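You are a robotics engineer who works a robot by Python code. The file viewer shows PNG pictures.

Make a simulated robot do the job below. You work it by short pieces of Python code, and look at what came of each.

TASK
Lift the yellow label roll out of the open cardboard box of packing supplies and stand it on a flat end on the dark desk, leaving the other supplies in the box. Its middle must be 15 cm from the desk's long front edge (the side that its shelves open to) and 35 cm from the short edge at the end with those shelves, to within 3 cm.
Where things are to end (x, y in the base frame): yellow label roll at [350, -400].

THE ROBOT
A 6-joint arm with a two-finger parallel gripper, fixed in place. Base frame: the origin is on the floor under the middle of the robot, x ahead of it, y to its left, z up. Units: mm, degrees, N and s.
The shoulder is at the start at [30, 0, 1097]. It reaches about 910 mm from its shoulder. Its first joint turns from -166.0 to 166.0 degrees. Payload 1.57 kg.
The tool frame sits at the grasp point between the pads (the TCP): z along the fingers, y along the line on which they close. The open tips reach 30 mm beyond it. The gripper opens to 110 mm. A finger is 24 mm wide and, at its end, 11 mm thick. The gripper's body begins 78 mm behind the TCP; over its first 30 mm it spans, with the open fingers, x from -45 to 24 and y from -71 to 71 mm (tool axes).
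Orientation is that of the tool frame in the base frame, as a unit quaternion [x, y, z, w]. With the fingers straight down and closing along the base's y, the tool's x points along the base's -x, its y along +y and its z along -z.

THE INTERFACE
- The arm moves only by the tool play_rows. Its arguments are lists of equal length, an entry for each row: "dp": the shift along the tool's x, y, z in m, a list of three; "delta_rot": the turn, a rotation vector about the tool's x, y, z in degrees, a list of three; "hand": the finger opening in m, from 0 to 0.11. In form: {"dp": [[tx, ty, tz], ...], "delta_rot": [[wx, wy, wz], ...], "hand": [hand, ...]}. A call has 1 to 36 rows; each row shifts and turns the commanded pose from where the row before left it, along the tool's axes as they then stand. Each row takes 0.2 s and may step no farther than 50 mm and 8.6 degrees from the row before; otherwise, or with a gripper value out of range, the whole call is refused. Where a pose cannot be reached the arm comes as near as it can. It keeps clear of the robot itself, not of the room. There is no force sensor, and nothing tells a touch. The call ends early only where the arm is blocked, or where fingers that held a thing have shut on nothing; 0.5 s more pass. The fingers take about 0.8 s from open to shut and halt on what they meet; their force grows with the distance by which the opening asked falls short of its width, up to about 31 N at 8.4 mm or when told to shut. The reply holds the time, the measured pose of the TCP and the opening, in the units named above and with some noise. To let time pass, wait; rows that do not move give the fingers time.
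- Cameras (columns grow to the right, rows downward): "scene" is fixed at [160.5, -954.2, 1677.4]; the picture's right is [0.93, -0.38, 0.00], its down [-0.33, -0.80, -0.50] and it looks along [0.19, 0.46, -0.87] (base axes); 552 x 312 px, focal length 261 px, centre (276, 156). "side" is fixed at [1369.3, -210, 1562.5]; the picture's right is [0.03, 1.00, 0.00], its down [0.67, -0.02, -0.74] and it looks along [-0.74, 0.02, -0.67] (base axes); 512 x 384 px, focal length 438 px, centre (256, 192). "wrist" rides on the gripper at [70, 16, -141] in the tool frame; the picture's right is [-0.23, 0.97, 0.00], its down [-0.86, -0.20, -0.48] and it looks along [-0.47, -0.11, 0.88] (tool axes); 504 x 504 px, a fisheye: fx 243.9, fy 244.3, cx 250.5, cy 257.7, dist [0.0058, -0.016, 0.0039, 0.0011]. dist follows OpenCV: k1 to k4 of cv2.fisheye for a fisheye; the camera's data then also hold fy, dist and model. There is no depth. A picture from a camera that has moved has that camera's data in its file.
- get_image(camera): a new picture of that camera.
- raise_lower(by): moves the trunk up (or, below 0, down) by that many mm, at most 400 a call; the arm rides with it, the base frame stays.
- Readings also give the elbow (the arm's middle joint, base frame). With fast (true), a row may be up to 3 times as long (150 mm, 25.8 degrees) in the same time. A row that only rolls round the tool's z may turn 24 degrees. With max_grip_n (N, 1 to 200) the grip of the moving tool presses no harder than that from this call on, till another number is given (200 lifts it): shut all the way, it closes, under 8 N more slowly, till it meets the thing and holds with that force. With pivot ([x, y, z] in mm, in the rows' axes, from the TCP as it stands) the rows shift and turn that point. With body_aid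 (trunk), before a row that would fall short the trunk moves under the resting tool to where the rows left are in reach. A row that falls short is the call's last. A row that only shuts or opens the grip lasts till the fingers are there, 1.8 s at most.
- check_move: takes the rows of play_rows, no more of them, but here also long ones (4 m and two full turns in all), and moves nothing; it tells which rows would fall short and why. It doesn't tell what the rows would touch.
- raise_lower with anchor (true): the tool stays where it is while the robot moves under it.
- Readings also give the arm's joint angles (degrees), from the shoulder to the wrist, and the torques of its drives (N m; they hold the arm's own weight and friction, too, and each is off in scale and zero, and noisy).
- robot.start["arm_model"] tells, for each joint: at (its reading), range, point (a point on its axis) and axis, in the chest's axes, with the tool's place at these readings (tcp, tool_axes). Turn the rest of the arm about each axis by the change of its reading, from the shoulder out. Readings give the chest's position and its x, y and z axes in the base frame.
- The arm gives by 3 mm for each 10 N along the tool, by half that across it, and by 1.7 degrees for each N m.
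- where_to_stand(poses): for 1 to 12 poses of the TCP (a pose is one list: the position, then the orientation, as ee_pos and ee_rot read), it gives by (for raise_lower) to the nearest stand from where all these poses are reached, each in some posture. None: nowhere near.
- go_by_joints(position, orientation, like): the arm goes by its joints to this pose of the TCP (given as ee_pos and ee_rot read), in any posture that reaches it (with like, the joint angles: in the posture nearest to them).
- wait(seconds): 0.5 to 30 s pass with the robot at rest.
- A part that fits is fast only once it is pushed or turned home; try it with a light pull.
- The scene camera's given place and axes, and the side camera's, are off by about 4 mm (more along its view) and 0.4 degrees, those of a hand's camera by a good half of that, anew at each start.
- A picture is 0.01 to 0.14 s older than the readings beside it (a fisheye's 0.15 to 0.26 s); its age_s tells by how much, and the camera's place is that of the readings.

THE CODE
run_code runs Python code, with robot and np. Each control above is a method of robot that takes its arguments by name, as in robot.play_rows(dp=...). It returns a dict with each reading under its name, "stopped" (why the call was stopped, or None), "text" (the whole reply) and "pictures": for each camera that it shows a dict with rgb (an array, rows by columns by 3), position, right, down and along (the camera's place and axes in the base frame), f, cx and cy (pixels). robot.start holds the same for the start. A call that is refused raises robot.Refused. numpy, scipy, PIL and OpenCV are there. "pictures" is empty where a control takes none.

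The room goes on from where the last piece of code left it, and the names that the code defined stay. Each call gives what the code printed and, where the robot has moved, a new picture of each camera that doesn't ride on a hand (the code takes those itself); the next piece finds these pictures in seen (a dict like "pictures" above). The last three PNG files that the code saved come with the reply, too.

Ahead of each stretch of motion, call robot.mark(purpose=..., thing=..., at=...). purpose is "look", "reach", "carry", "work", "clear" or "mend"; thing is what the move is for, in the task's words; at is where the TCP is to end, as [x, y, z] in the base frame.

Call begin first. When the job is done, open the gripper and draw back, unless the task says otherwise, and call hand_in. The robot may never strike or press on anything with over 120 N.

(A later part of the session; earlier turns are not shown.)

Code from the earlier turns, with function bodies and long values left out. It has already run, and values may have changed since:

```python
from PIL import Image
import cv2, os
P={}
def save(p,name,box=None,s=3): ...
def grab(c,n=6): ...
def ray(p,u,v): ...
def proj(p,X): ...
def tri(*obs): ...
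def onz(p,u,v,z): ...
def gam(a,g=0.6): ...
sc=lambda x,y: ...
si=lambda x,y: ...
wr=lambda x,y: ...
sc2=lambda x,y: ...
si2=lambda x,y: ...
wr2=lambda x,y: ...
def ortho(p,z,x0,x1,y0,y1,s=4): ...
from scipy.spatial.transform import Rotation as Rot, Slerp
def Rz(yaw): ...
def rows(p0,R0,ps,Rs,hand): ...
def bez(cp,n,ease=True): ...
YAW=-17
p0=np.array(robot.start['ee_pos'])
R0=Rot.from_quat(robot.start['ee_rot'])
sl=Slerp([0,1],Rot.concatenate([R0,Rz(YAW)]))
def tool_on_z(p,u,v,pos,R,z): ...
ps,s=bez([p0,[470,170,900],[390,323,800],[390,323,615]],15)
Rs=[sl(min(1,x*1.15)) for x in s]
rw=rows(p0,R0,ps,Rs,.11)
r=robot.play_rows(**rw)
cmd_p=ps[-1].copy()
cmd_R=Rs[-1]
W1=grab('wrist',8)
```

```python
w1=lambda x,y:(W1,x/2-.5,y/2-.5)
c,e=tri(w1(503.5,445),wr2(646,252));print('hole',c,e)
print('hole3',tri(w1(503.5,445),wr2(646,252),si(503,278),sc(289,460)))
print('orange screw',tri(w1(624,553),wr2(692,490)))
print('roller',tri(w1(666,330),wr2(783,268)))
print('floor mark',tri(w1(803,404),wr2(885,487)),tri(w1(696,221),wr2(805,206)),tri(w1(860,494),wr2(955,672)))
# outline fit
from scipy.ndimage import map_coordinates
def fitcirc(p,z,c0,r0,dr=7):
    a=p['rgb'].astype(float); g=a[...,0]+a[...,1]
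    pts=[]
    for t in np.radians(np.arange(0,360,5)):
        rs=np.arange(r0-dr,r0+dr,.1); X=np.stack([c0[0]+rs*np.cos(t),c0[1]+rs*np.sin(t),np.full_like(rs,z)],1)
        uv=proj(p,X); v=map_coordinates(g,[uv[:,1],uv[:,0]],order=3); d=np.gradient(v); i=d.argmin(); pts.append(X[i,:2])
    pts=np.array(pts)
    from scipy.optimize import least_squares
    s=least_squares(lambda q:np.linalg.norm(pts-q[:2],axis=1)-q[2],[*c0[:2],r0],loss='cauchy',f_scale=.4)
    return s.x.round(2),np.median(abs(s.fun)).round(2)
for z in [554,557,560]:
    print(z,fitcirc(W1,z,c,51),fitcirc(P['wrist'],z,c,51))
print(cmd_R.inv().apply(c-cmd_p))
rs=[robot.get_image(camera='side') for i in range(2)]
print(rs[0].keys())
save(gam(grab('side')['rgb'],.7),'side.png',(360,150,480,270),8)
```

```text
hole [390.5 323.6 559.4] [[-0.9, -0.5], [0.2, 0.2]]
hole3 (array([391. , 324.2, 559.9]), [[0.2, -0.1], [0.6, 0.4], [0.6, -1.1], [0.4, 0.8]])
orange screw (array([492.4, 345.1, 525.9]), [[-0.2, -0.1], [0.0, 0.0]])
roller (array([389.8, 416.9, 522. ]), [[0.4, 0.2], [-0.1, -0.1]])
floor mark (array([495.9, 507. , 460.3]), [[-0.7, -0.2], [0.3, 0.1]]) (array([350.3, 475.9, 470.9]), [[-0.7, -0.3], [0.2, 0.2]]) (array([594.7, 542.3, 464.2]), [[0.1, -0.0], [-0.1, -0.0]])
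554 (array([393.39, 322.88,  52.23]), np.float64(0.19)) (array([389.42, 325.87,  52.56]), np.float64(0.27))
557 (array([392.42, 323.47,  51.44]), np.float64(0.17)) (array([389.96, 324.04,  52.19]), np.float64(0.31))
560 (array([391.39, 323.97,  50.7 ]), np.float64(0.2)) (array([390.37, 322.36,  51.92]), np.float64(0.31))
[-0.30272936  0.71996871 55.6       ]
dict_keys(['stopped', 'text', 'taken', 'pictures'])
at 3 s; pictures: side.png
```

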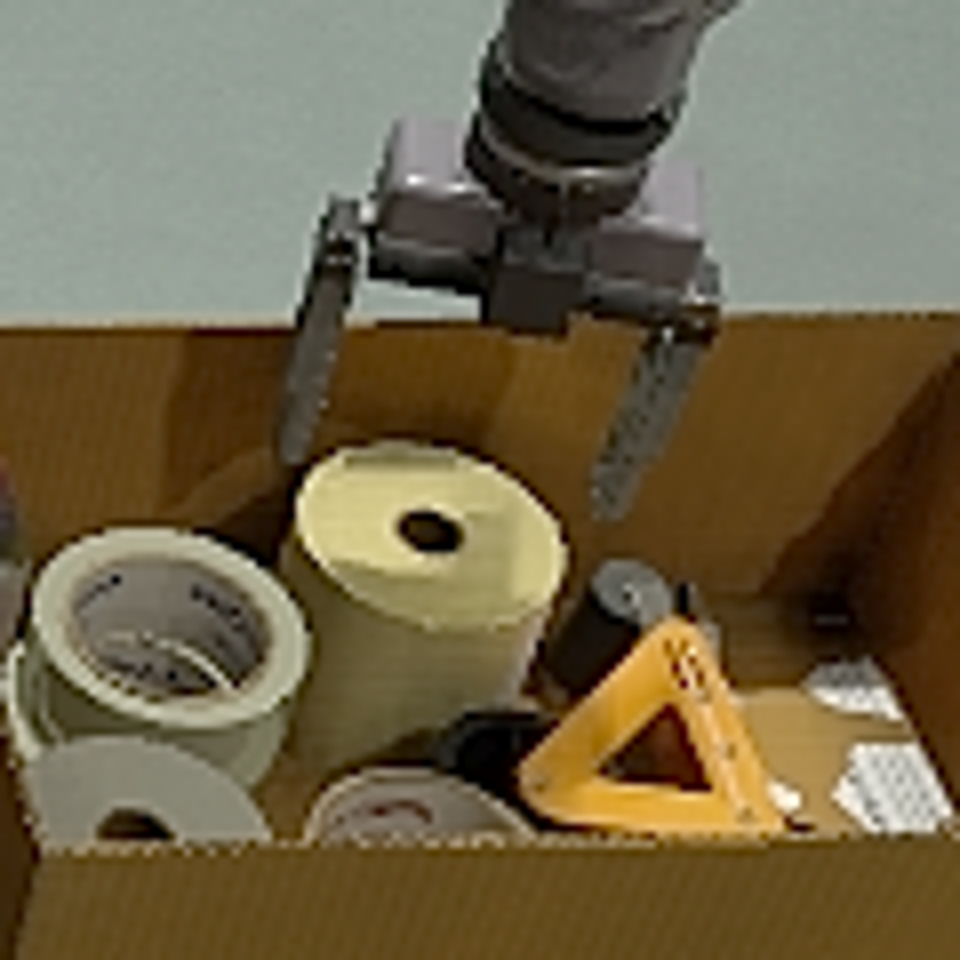

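```python
G=np.array([392.3,324,543.])
ps=np.array([[391.8,323.8,607],[392.3,324,594],[392.3,324,579],[392.3,324,564],[392.3,324,551],G])
robot.mark(purpose='reach',thing='yellow label roll',at=G.tolist())
r=robot.play_rows(**rows(cmd_p,cmd_R,ps,[cmd_R]*6,.11)); print(r['text']); cmd_p=G.copy()
if r['stopped'] is None and np.linalg.norm(np.array(r['ee_pos'])-G)<2.5:
    r=robot.play_rows(dp=[[0,0,0]],delta_rot=[[0,0,0]],hand=[0.0]); print(r['text'])
W2=grab('wrist',6); S2=grab('side')
save(gam(W2['rgb'],.8),'wrist.png',None,2)
save(gam(S2['rgb'],.7),'side.png',(360,150,480,270),8)
```

```text
time: 4.9
ee_pos: [392.1, 323.3, 542.4]
ee_rot: [0.148, 0.989, 0.0, 0.001]
gripper_width: 109.6
joint angles: [-41.9, 88.3, 0.0, 72.0, -6.1, 22.8, 53.4]
joint torques: [-0.24, -17.29, 0.22, -1.06, 0.18, 0.19, -0.08]
elbow: [287.0, 228.9, 1070.1]
joints allow a turn about the tool's z of: [120.0, -220.0]
trunk travel left (down, up): [-91.0, 499.0]
chest position: [0.8, 0.4, 1097.7]
chest axes: [[1.0, 0.0, -0.0001], [0.0, 1.0, -0.0001], [0.0001, 0.0001, 1.0]]
time: 6.1
ee_pos: [392.0, 323.3, 542.8]
ee_rot: [0.149, 0.989, 0.0, 0.001]
gripper_width: 103.9
joint angles: [-41.9, 88.2, 0.0, 72.2, -6.0, 22.6, 53.5]
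joint torques: [-0.32, -18.43, -0.26, -0.86, -0.43, 0.04, -0.1]
elbow: [283.7, 230.2, 1072.1]
joints allow a turn about the tool's z of: [120.0, -220.0]
trunk travel left (down, up): [-91.0, 499.0]
chest position: [0.7, 0.3, 1097.7]
chest axes: [[1.0, 0.0, 0.0], [0.0, 1.0, 0.0], [0.0, 0.0, 1.0]]
at 6 s; pictures: scene, side, wrist.png, side.png
```

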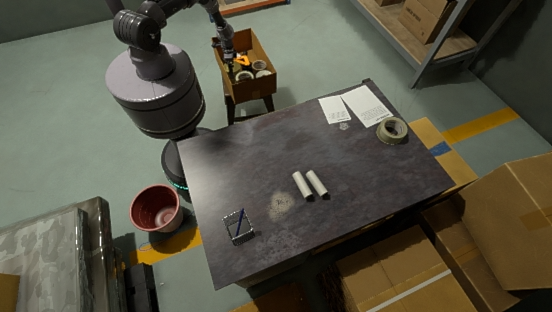

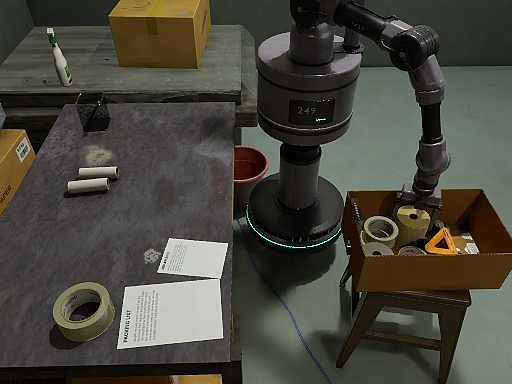

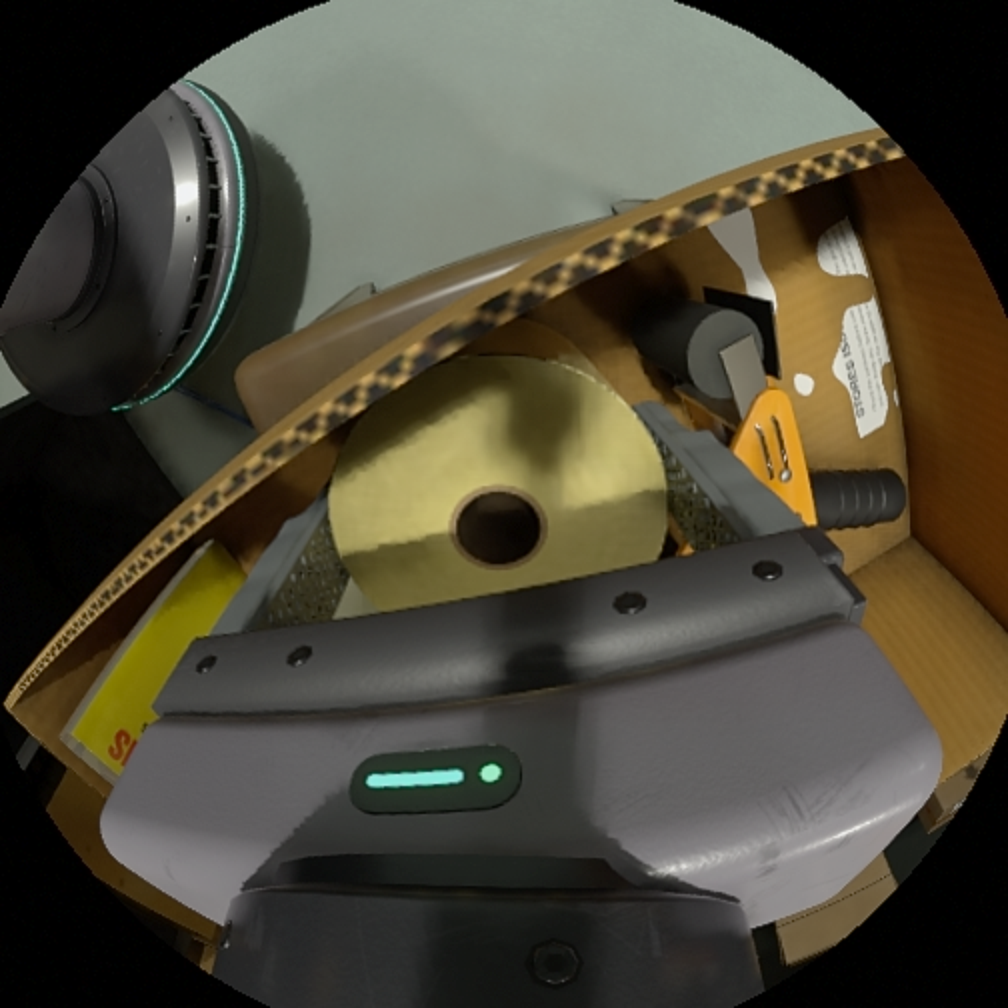

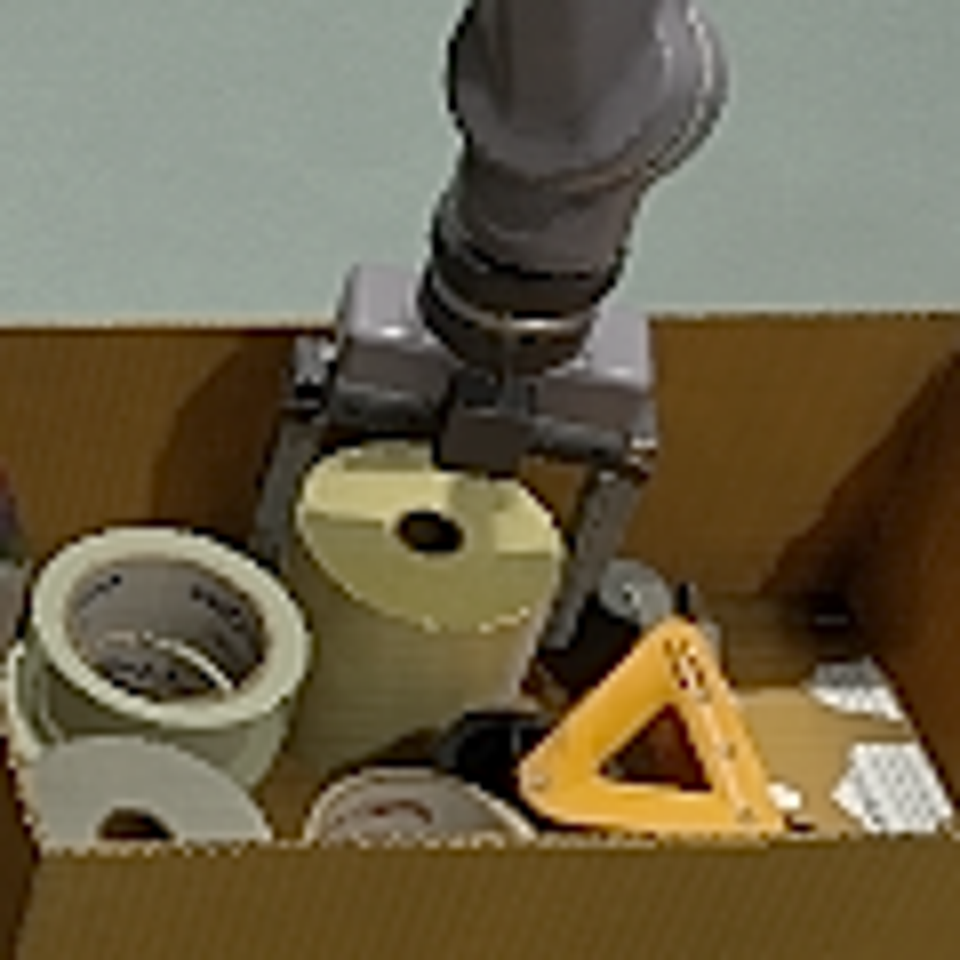

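```python
ps=np.array([[393,324,548],[395,324,560],[397,324,580],[399,324,607],[401,324,637],[403,324,668],[405,324,697],[407,324,719],[408,324,730.]])
robot.mark(purpose='carry',thing='yellow label roll',at=ps[-1].tolist())
r=robot.play_rows(**rows(cmd_p,cmd_R,ps,[cmd_R]*len(ps),0.)); print(r['text']); cmd_p=ps[-1].copy()
W3=grab('wrist',6); S3=grab('side'); C3=grab('scene')
save(gam(W3['rgb'],.8),'wrist.png',None,2)
save(gam(S3['rgb'],.7),'side.png',(380,120,490,230),9)
save(gam(C3['rgb'],.7),'scene.png',(200,15,300,115),9)
```

```text
time: 8.3
ee_pos: [408.6, 323.7, 730.9]
ee_rot: [0.148, 0.989, 0.0, 0.001]
gripper_width: 103.8
joint angles: [-40.6, 60.2, 0.0, 91.7, -8.4, 32.5, 49.5]
joint torques: [0.24, -19.54, -0.43, -3.71, 0.0, 0.15, -0.22]
elbow: [270.8, 206.9, 1237.2]
joints allow a turn about the tool's z of: [120.0, -220.0]
trunk travel left (down, up): [-91.0, 499.0]
chest position: [1.0, 0.4, 1097.7]
chest axes: [[1.0, 0.0, -0.0003], [0.0, 1.0, -0.0001], [0.0003, 0.0001, 1.0]]
at 8 s; pictures: scene, side, wrist.png, side.png, scene.png
```

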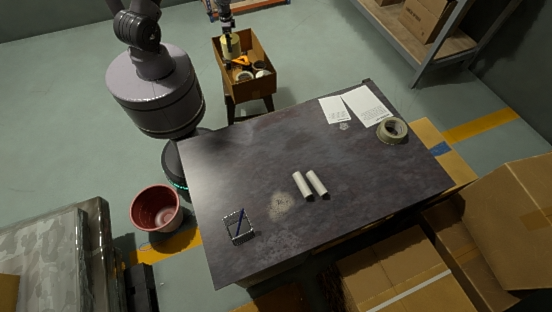

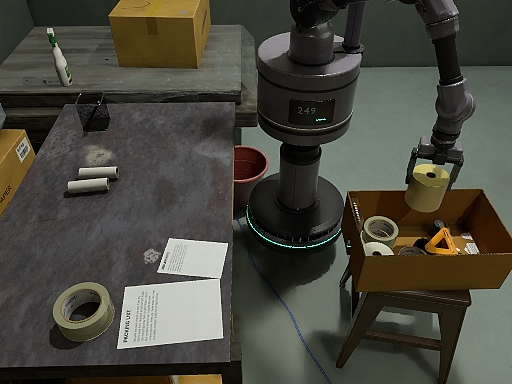

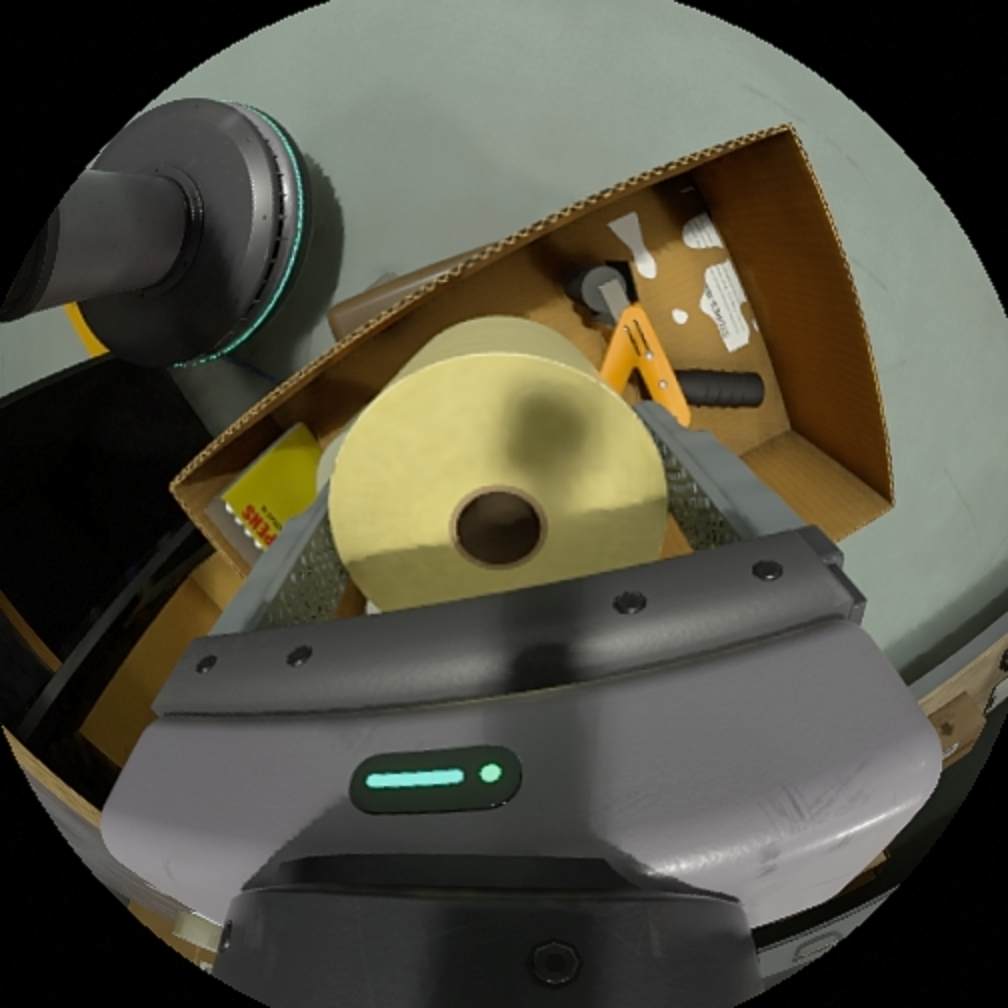

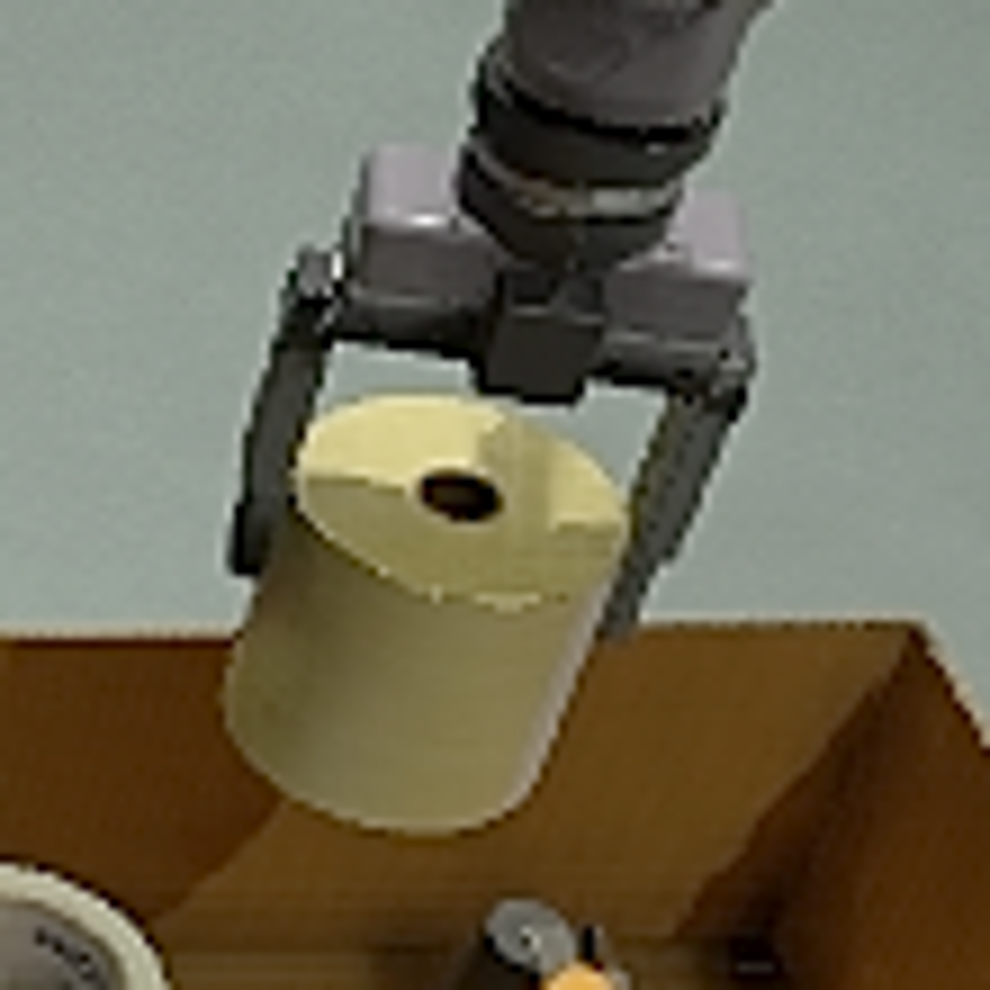

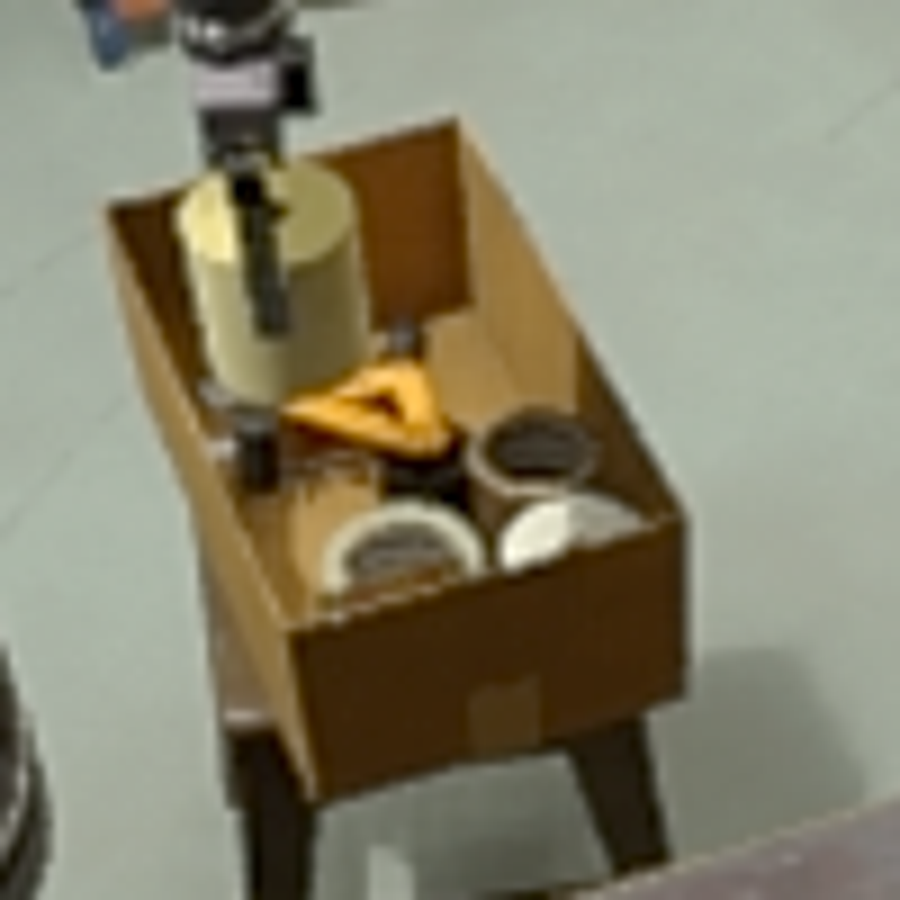

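```python
s3=lambda x,y:(S3,380+x/9-.5,120+y/9-.5)
print('hole',tri(s3(461,496),(W3,498/2-.5,527/2-.5)))
print(tri(w1(503.5,445),(W2,498/2-.5,527/2-.5),wr2(646,252)))
for z in [554,556,558]: print(z,fitcirc(W1,z,c,51))
zt=745
top=onz(*s3(461,496),zt);print(top)
for h in [94,98,102,106]:
    print(h,[round(np.linalg.norm(onz(*s3(x,y),zt-h)[:2]-top[:2]),1) for x,y in [(250,762),(300,802),(360,826),(420,834),(480,825),(520,800)]])
print('top',[round(np.linalg.norm(onz(*s3(x,y),zt)[:2]-top[:2]),1) for x,y in [(420,394),(297,470),(510,607),(630,530),(400,580)]])
print('floor',tri((W2,859/2-.5,438/2-.5),w1(803,404),(W3,730/2-.5,352/2-.5),wr2(885,487)))
YP=-40
ps,s=bez([cmd_p,[440,290,920],[470,-50,930],[355,-390,945],[350,-400,865]],21)
sl=Slerp([0,1],Rot.concatenate([cmd_R,Rz(YP)]))
for Rs in ([cmd_R]*len(ps),[sl(min(1,x)) for x in s]):
    rw=rows(cmd_p,cmd_R,list(ps)+[[350,-400,835],[350,-400,980]],Rs+[Rs[-1]]*2,0.)
    print(robot.check_move(**rw)['text'])
print(ps.round(),np.linalg.norm(rw['dp'],axis=1).round(3))
```

```text
hole (array([408.9, 321.8, 743.8]), [[-0.4, -0.1], [2.0, -0.0]])
(array([390.1, 322.9, 559.8]), [[-1.8, -0.4], [2.3, 0.3], [0.0, 0.0]])
554 (array([393.39, 322.88,  52.23]), np.float64(0.19))
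556 (array([392.73, 323.29,  51.71]), np.float64(0.19))
558 (array([392.1 , 323.64,  51.21]), np.float64(0.16))
[410.83753179 322.09996264 745.        ]
94 [np.float64(58.8), np.float64(60.9), np.float64(61.2), np.float64(60.1), np.float64(57.7), np.float64(54.3)]
98 [np.float64(55.2), np.float64(56.5), np.float64(56.7), np.float64(56.0), np.float64(54.5), np.float64(52.5)]
102 [np.float64(51.8), np.float64(52.2), np.float64(52.2), np.float64(51.9), np.float64(51.5), np.float64(51.2)]
106 [np.float64(48.7), np.float64(47.9), np.float64(47.7), np.float64(47.9), np.float64(48.8), np.float64(50.2)]
top [np.float64(52.6), np.float64(51.1), np.float64(53.8), np.float64(51.8), np.float64(51.6)]
floor (array([496.6, 507.4, 458.6]), [[1.3, 0.3], [-1.0, -0.2], [-0.4, -0.5], [0.1, 0.3]])
every row is in reach
every row is in reach
[[ 409.  322.  737.]
 [ 413.  316.  759.]
 [ 419.  297.  791.]
 [ 425.  265.  823.]
 [ 430.  227.  848.]
 [ 432.  185.  867.]
 [ 433.  142.  881.]
 [ 433.   98.  893.]
 [ 431.   53.  902.]
 [ 428.    8.  908.]
 [ 424.  -37.  914.]
 [ 418.  -82.  917.]
 [ 412. -127.  920.]
 [ 405. -172.  920.]
 [ 397. -217.  920.]
 [ 387. -262.  917.]
 [ 377. -306.  912.]
 [ 366. -349.  903.]
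 [ 356. -383.  888.]
 [ 351. -398.  872.]
 [ 350. -400.  865.]] [0.008 0.023 0.038 0.046 0.046 0.046 0.046 0.046 0.046 0.046 0.046 0.046
 0.046 0.046 0.046 0.046 0.046 0.046 0.038 0.023 0.008 0.03  0.145]
at 8 s; pictures: scene, side
```

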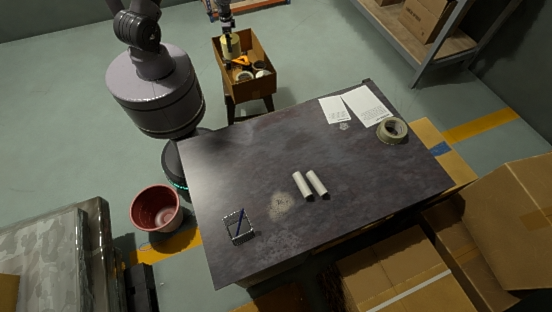

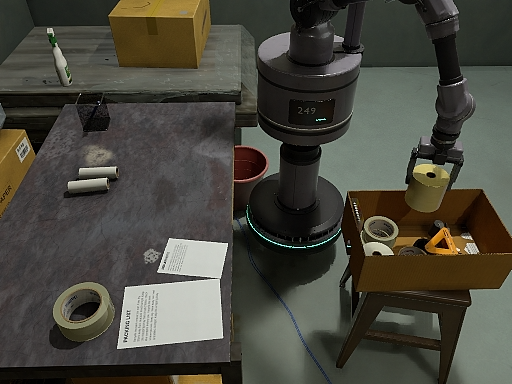

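```python
robot.mark(purpose='carry',thing='yellow label roll',at=[350,-400,865])
r=robot.play_rows(**rows(cmd_p,cmd_R,ps,[cmd_R]*len(ps),0.)); print(r['text']); cmd_p=ps[-1].copy()
W4=grab('wrist',6); S4=grab('side'); C4=grab('scene')
save(gam(W4['rgb'],.7),'wrist.png',None,2)
save(gam(S4['rgb'],.7),'side.png',(120,90,240,200),9)
save(gam(C4['rgb'],.7),'scene.png',(220,80,340,180),9)
```

```text
time: 12.9
ee_pos: [350.2, -399.9, 862.4]
ee_rot: [0.148, 0.989, 0.0, 0.0]
gripper_width: 103.8
joint angles: [51.3, 45.3, 0.0, 91.8, -13.0, 49.9, -47.5]
joint torques: [-0.27, -19.46, -0.76, -5.27, 0.02, 0.09, -0.18]
elbow: [198.5, -210.1, 1314.8]
joints allow a turn about the tool's z of: [220.0, -120.0]
trunk travel left (down, up): [-91.0, 499.0]
chest position: [1.0, -0.2, 1097.7]
chest axes: [[1.0, 0.0, -0.0003], [0.0, 1.0, 0.0005], [0.0003, -0.0005, 1.0]]
at 13 s; pictures: scene, side, wrist.png, side.png, scene.png
```

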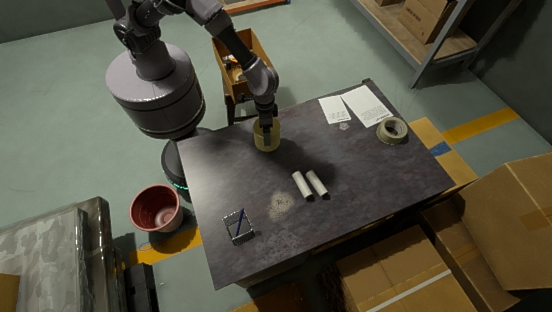

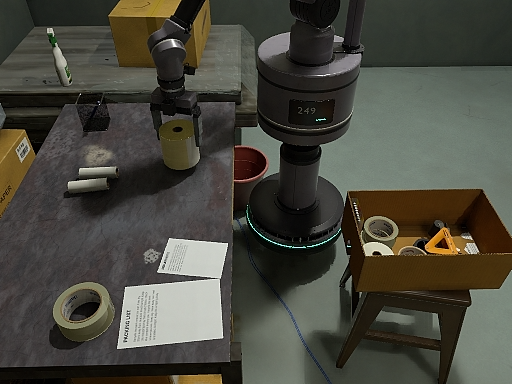

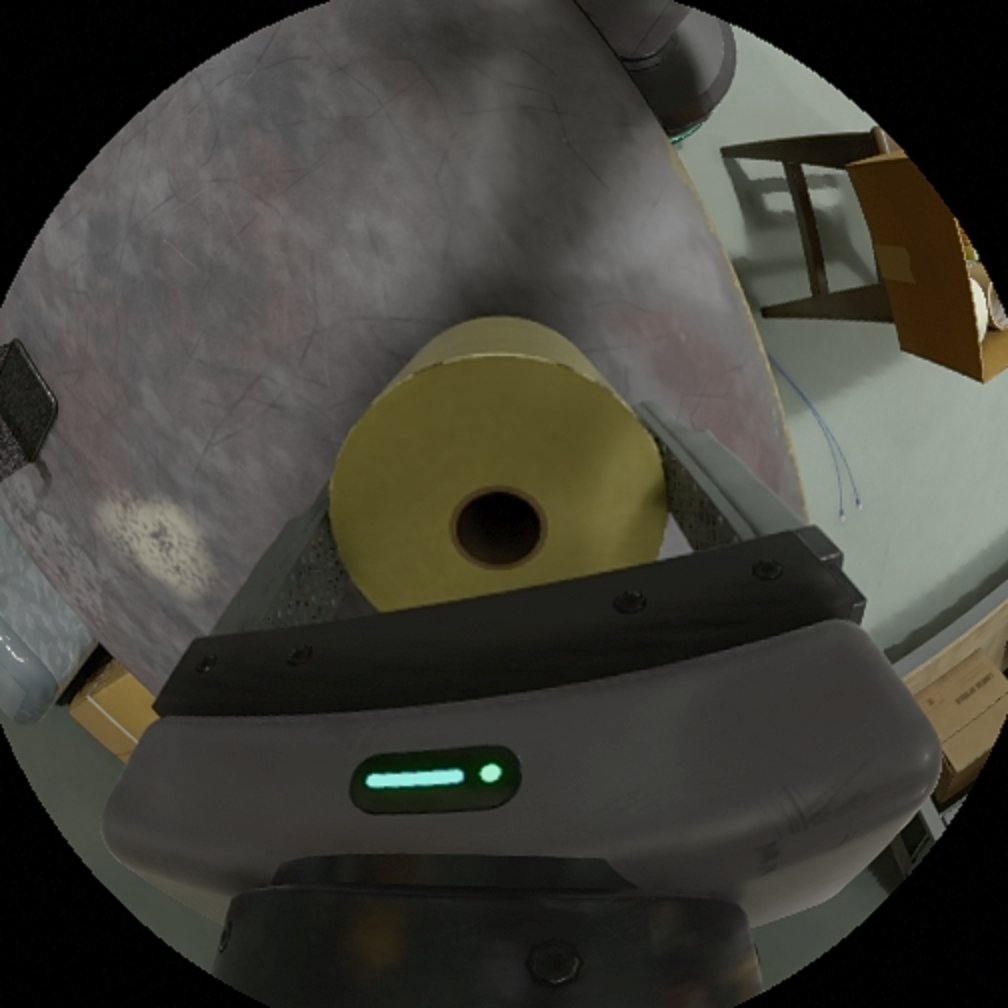

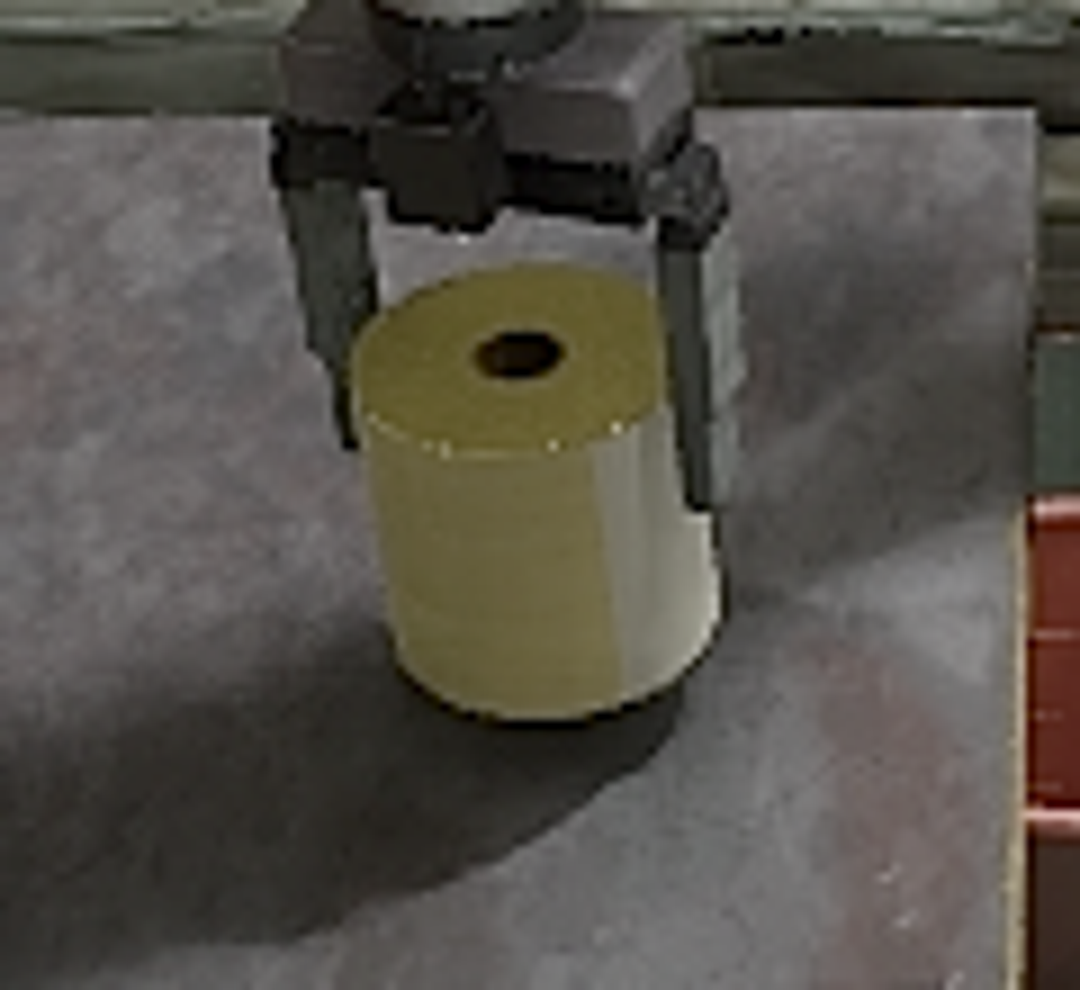

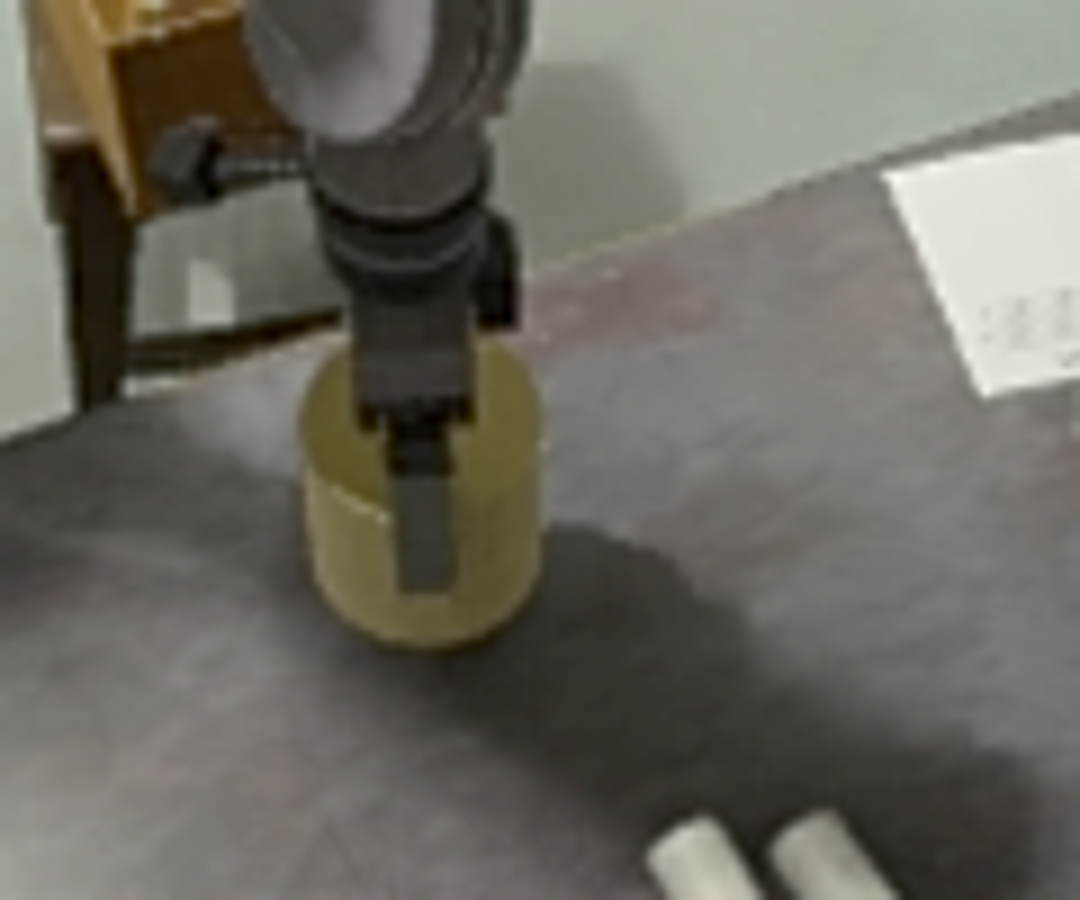

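```python
w4=lambda x,y:(W4,x/2-.5,y/2-.5)
for z in [745,750,755]:
    print(z,[onz(*w4(x,y),z)[:2].round(1).tolist() for x,y in [(626,70),(672,145),(737,277),(776,380),(804,490)]])
    print('  ',[onz(*wr(x,y),z)[:2].round(1).tolist() for x,y in [(158,152),(184,270),(228,400),(266,490)]])
print('hole',tri((S4,120+520/9-.5,90+354/9-.5),w4(498,528)))
print('stain',tri(w4(156,535),si2(390,297),sc2(522,612)))
def oo(p,z): return ortho(p,z,200,520,-300,-200,3)
Image.fromarray(np.hstack([oo(P['wrist'],750),oo(W4,750),oo(P['side'],750),oo(P['scene'],750)])).save('edge.png')
```

```text
745 [[215.4, -249.1], [264.5, -249.7], [345.2, -249.6], [411.5, -248.6], [494.2, -249.5]]
   [[256.5, -254.8], [378.0, -256.1], [502.6, -254.8], [592.9, -253.7]]
750 [[216.8, -251.4], [265.0, -252.0], [344.1, -251.8], [409.1, -250.9], [490.2, -251.7]]
   [[259.4, -251.4], [379.2, -252.7], [502.2, -251.4], [591.2, -250.4]]
755 [[218.2, -253.6], [265.4, -254.2], [342.9, -254.0], [406.7, -253.1], [486.2, -254.0]]
   [[262.3, -248.0], [380.4, -249.4], [501.8, -248.1], [589.6, -247.0]]
hole (array([ 350.4, -402. ,  875.9]), [[-0.3, -0.1], [1.0, -0.7]])
stain (array([ 296.5, -659.1,  755.3]), [[0.9, 2.8], [1.8, -0.5], [-0.1, 1.3]])
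at 13 s; pictures: edge.png
```

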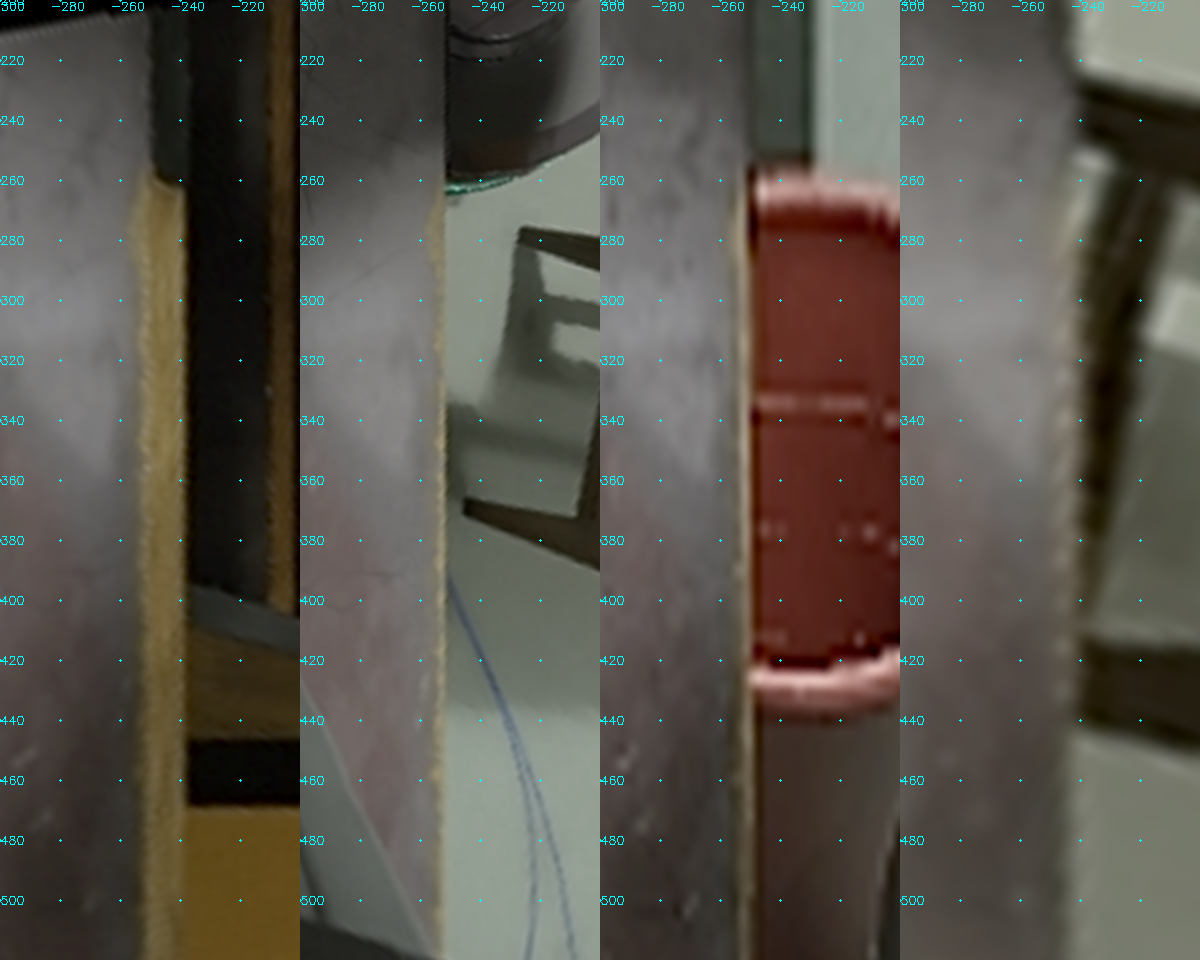

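```python
ps=np.array([[350,-400,z] for z in [857,849,843,839,836.5]],float)
robot.mark(purpose='carry',thing='yellow label roll',at=ps[-1].tolist())
r=robot.play_rows(**rows(cmd_p,cmd_R,ps,[cmd_R]*len(ps),0.)); print(r['text']); cmd_p=ps[-1].copy()
W5=grab('wrist',6); S5=grab('side')
print(W5['position']-W4['position'])
save(gam(W5['rgb'],.7),'wrist.png',None,2)
save(gam(S5['rgb'],.7),'side.png',(120,90,240,200),9)
```

```text
time: 14.1
ee_pos: [350.4, -400.5, 839.0]
ee_rot: [0.148, 0.989, -0.001, 0.0]
gripper_width: 103.9
joint angles: [51.3, 48.2, 0.0, 91.4, -12.1, 46.9, -46.6]
joint torques: [-0.82, -15.08, -0.24, -3.44, -0.3, 0.22, -0.19]
elbow: [202.0, -218.0, 1295.4]
joints allow a turn about the tool's z of: [220.0, -120.0]
trunk travel left (down, up): [-91.0, 499.0]
chest position: [0.5, 0.5, 1097.8]
chest axes: [[1.0, 0.0, 0.0002], [0.0, 1.0, -0.0002], [-0.0002, 0.0002, 1.0]]
[  0.9  -0.4 -24.5]
at 14 s; pictures: scene, side, wrist.png, side.png
```

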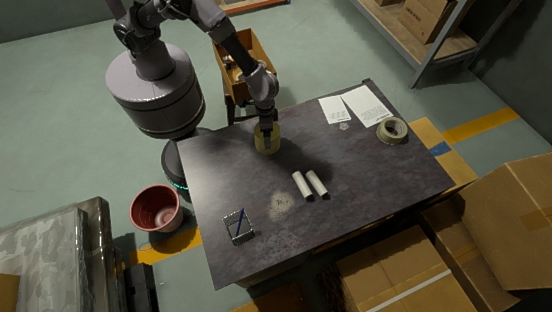

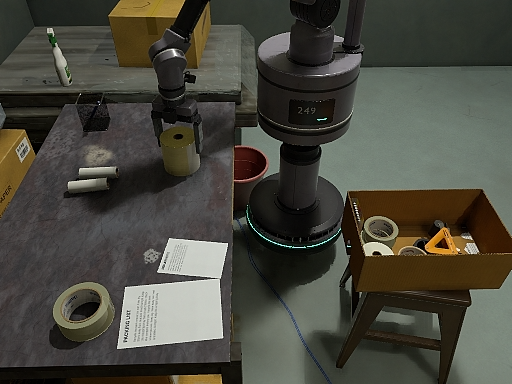

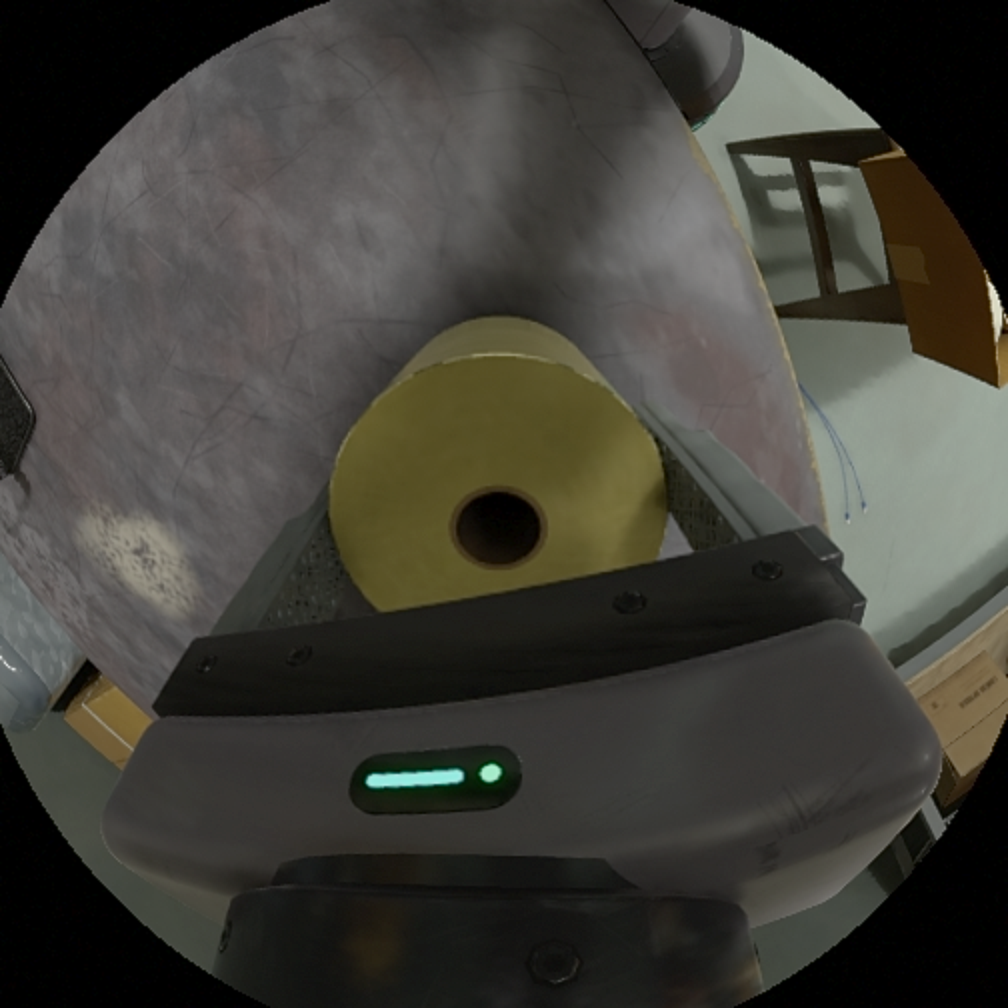

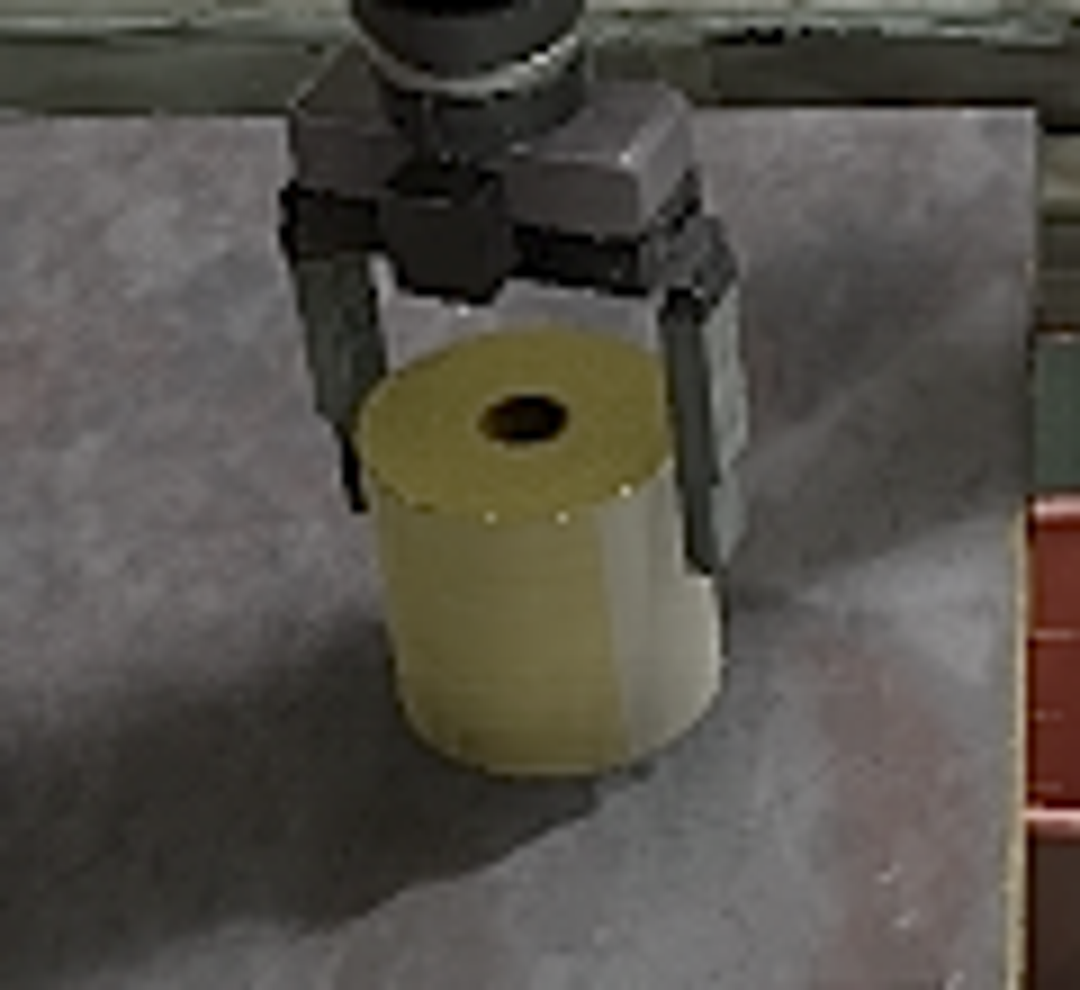

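```python
ps=np.array([[350,-400,z] for z in [836.5,845,862,886,918,950,972,980]],float)
robot.mark(purpose='clear',thing='yellow label roll',at=ps[-1].tolist())
r=robot.play_rows(dp=[[0,0,0]],delta_rot=[[0,0,0]],hand=[.11]); print(r['gripper_width'],r['stopped'])
if r['gripper_width']>108:
    r=robot.play_rows(**rows(cmd_p,cmd_R,ps[1:],[cmd_R]*(len(ps)-1),.11)); print(r['text']); cmd_p=ps[-1].copy()
W6=grab('wrist',6); S6=grab('side'); C6=grab('scene')
save(gam(W6['rgb'],.7),'wrist.png',None,2)
save(gam(S6['rgb'],.7),'side.png',(120,90,240,200),9)
save(gam(np.vstack([P['side']['rgb'][175:300,335:512],S6['rgb'][175:300,335:512]]),.7),'cmp.png',None,5)
```

```text
109.9 None
time: 16.6
ee_pos: [349.8, -399.6, 977.8]
ee_rot: [0.148, 0.989, 0.0, 0.002]
gripper_width: 109.9
joint angles: [51.4, 34.4, 0.0, 88.0, -18.3, 67.4, -52.9]
joint torques: [-0.25, -13.55, -0.57, -4.88, -0.09, 0.23, -0.22]
elbow: [169.3, -176.6, 1361.4]
joints allow a turn about the tool's z of: [220.0, -120.0]
trunk travel left (down, up): [-91.0, 499.0]
chest position: [0.6, 0.4, 1097.7]
chest axes: [[1.0, 0.0, 0.0001], [0.0, 1.0, -0.0001], [-0.0001, 0.0001, 1.0]]
at 17 s; pictures: scene, side, wrist.png, side.png, cmp.png
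```

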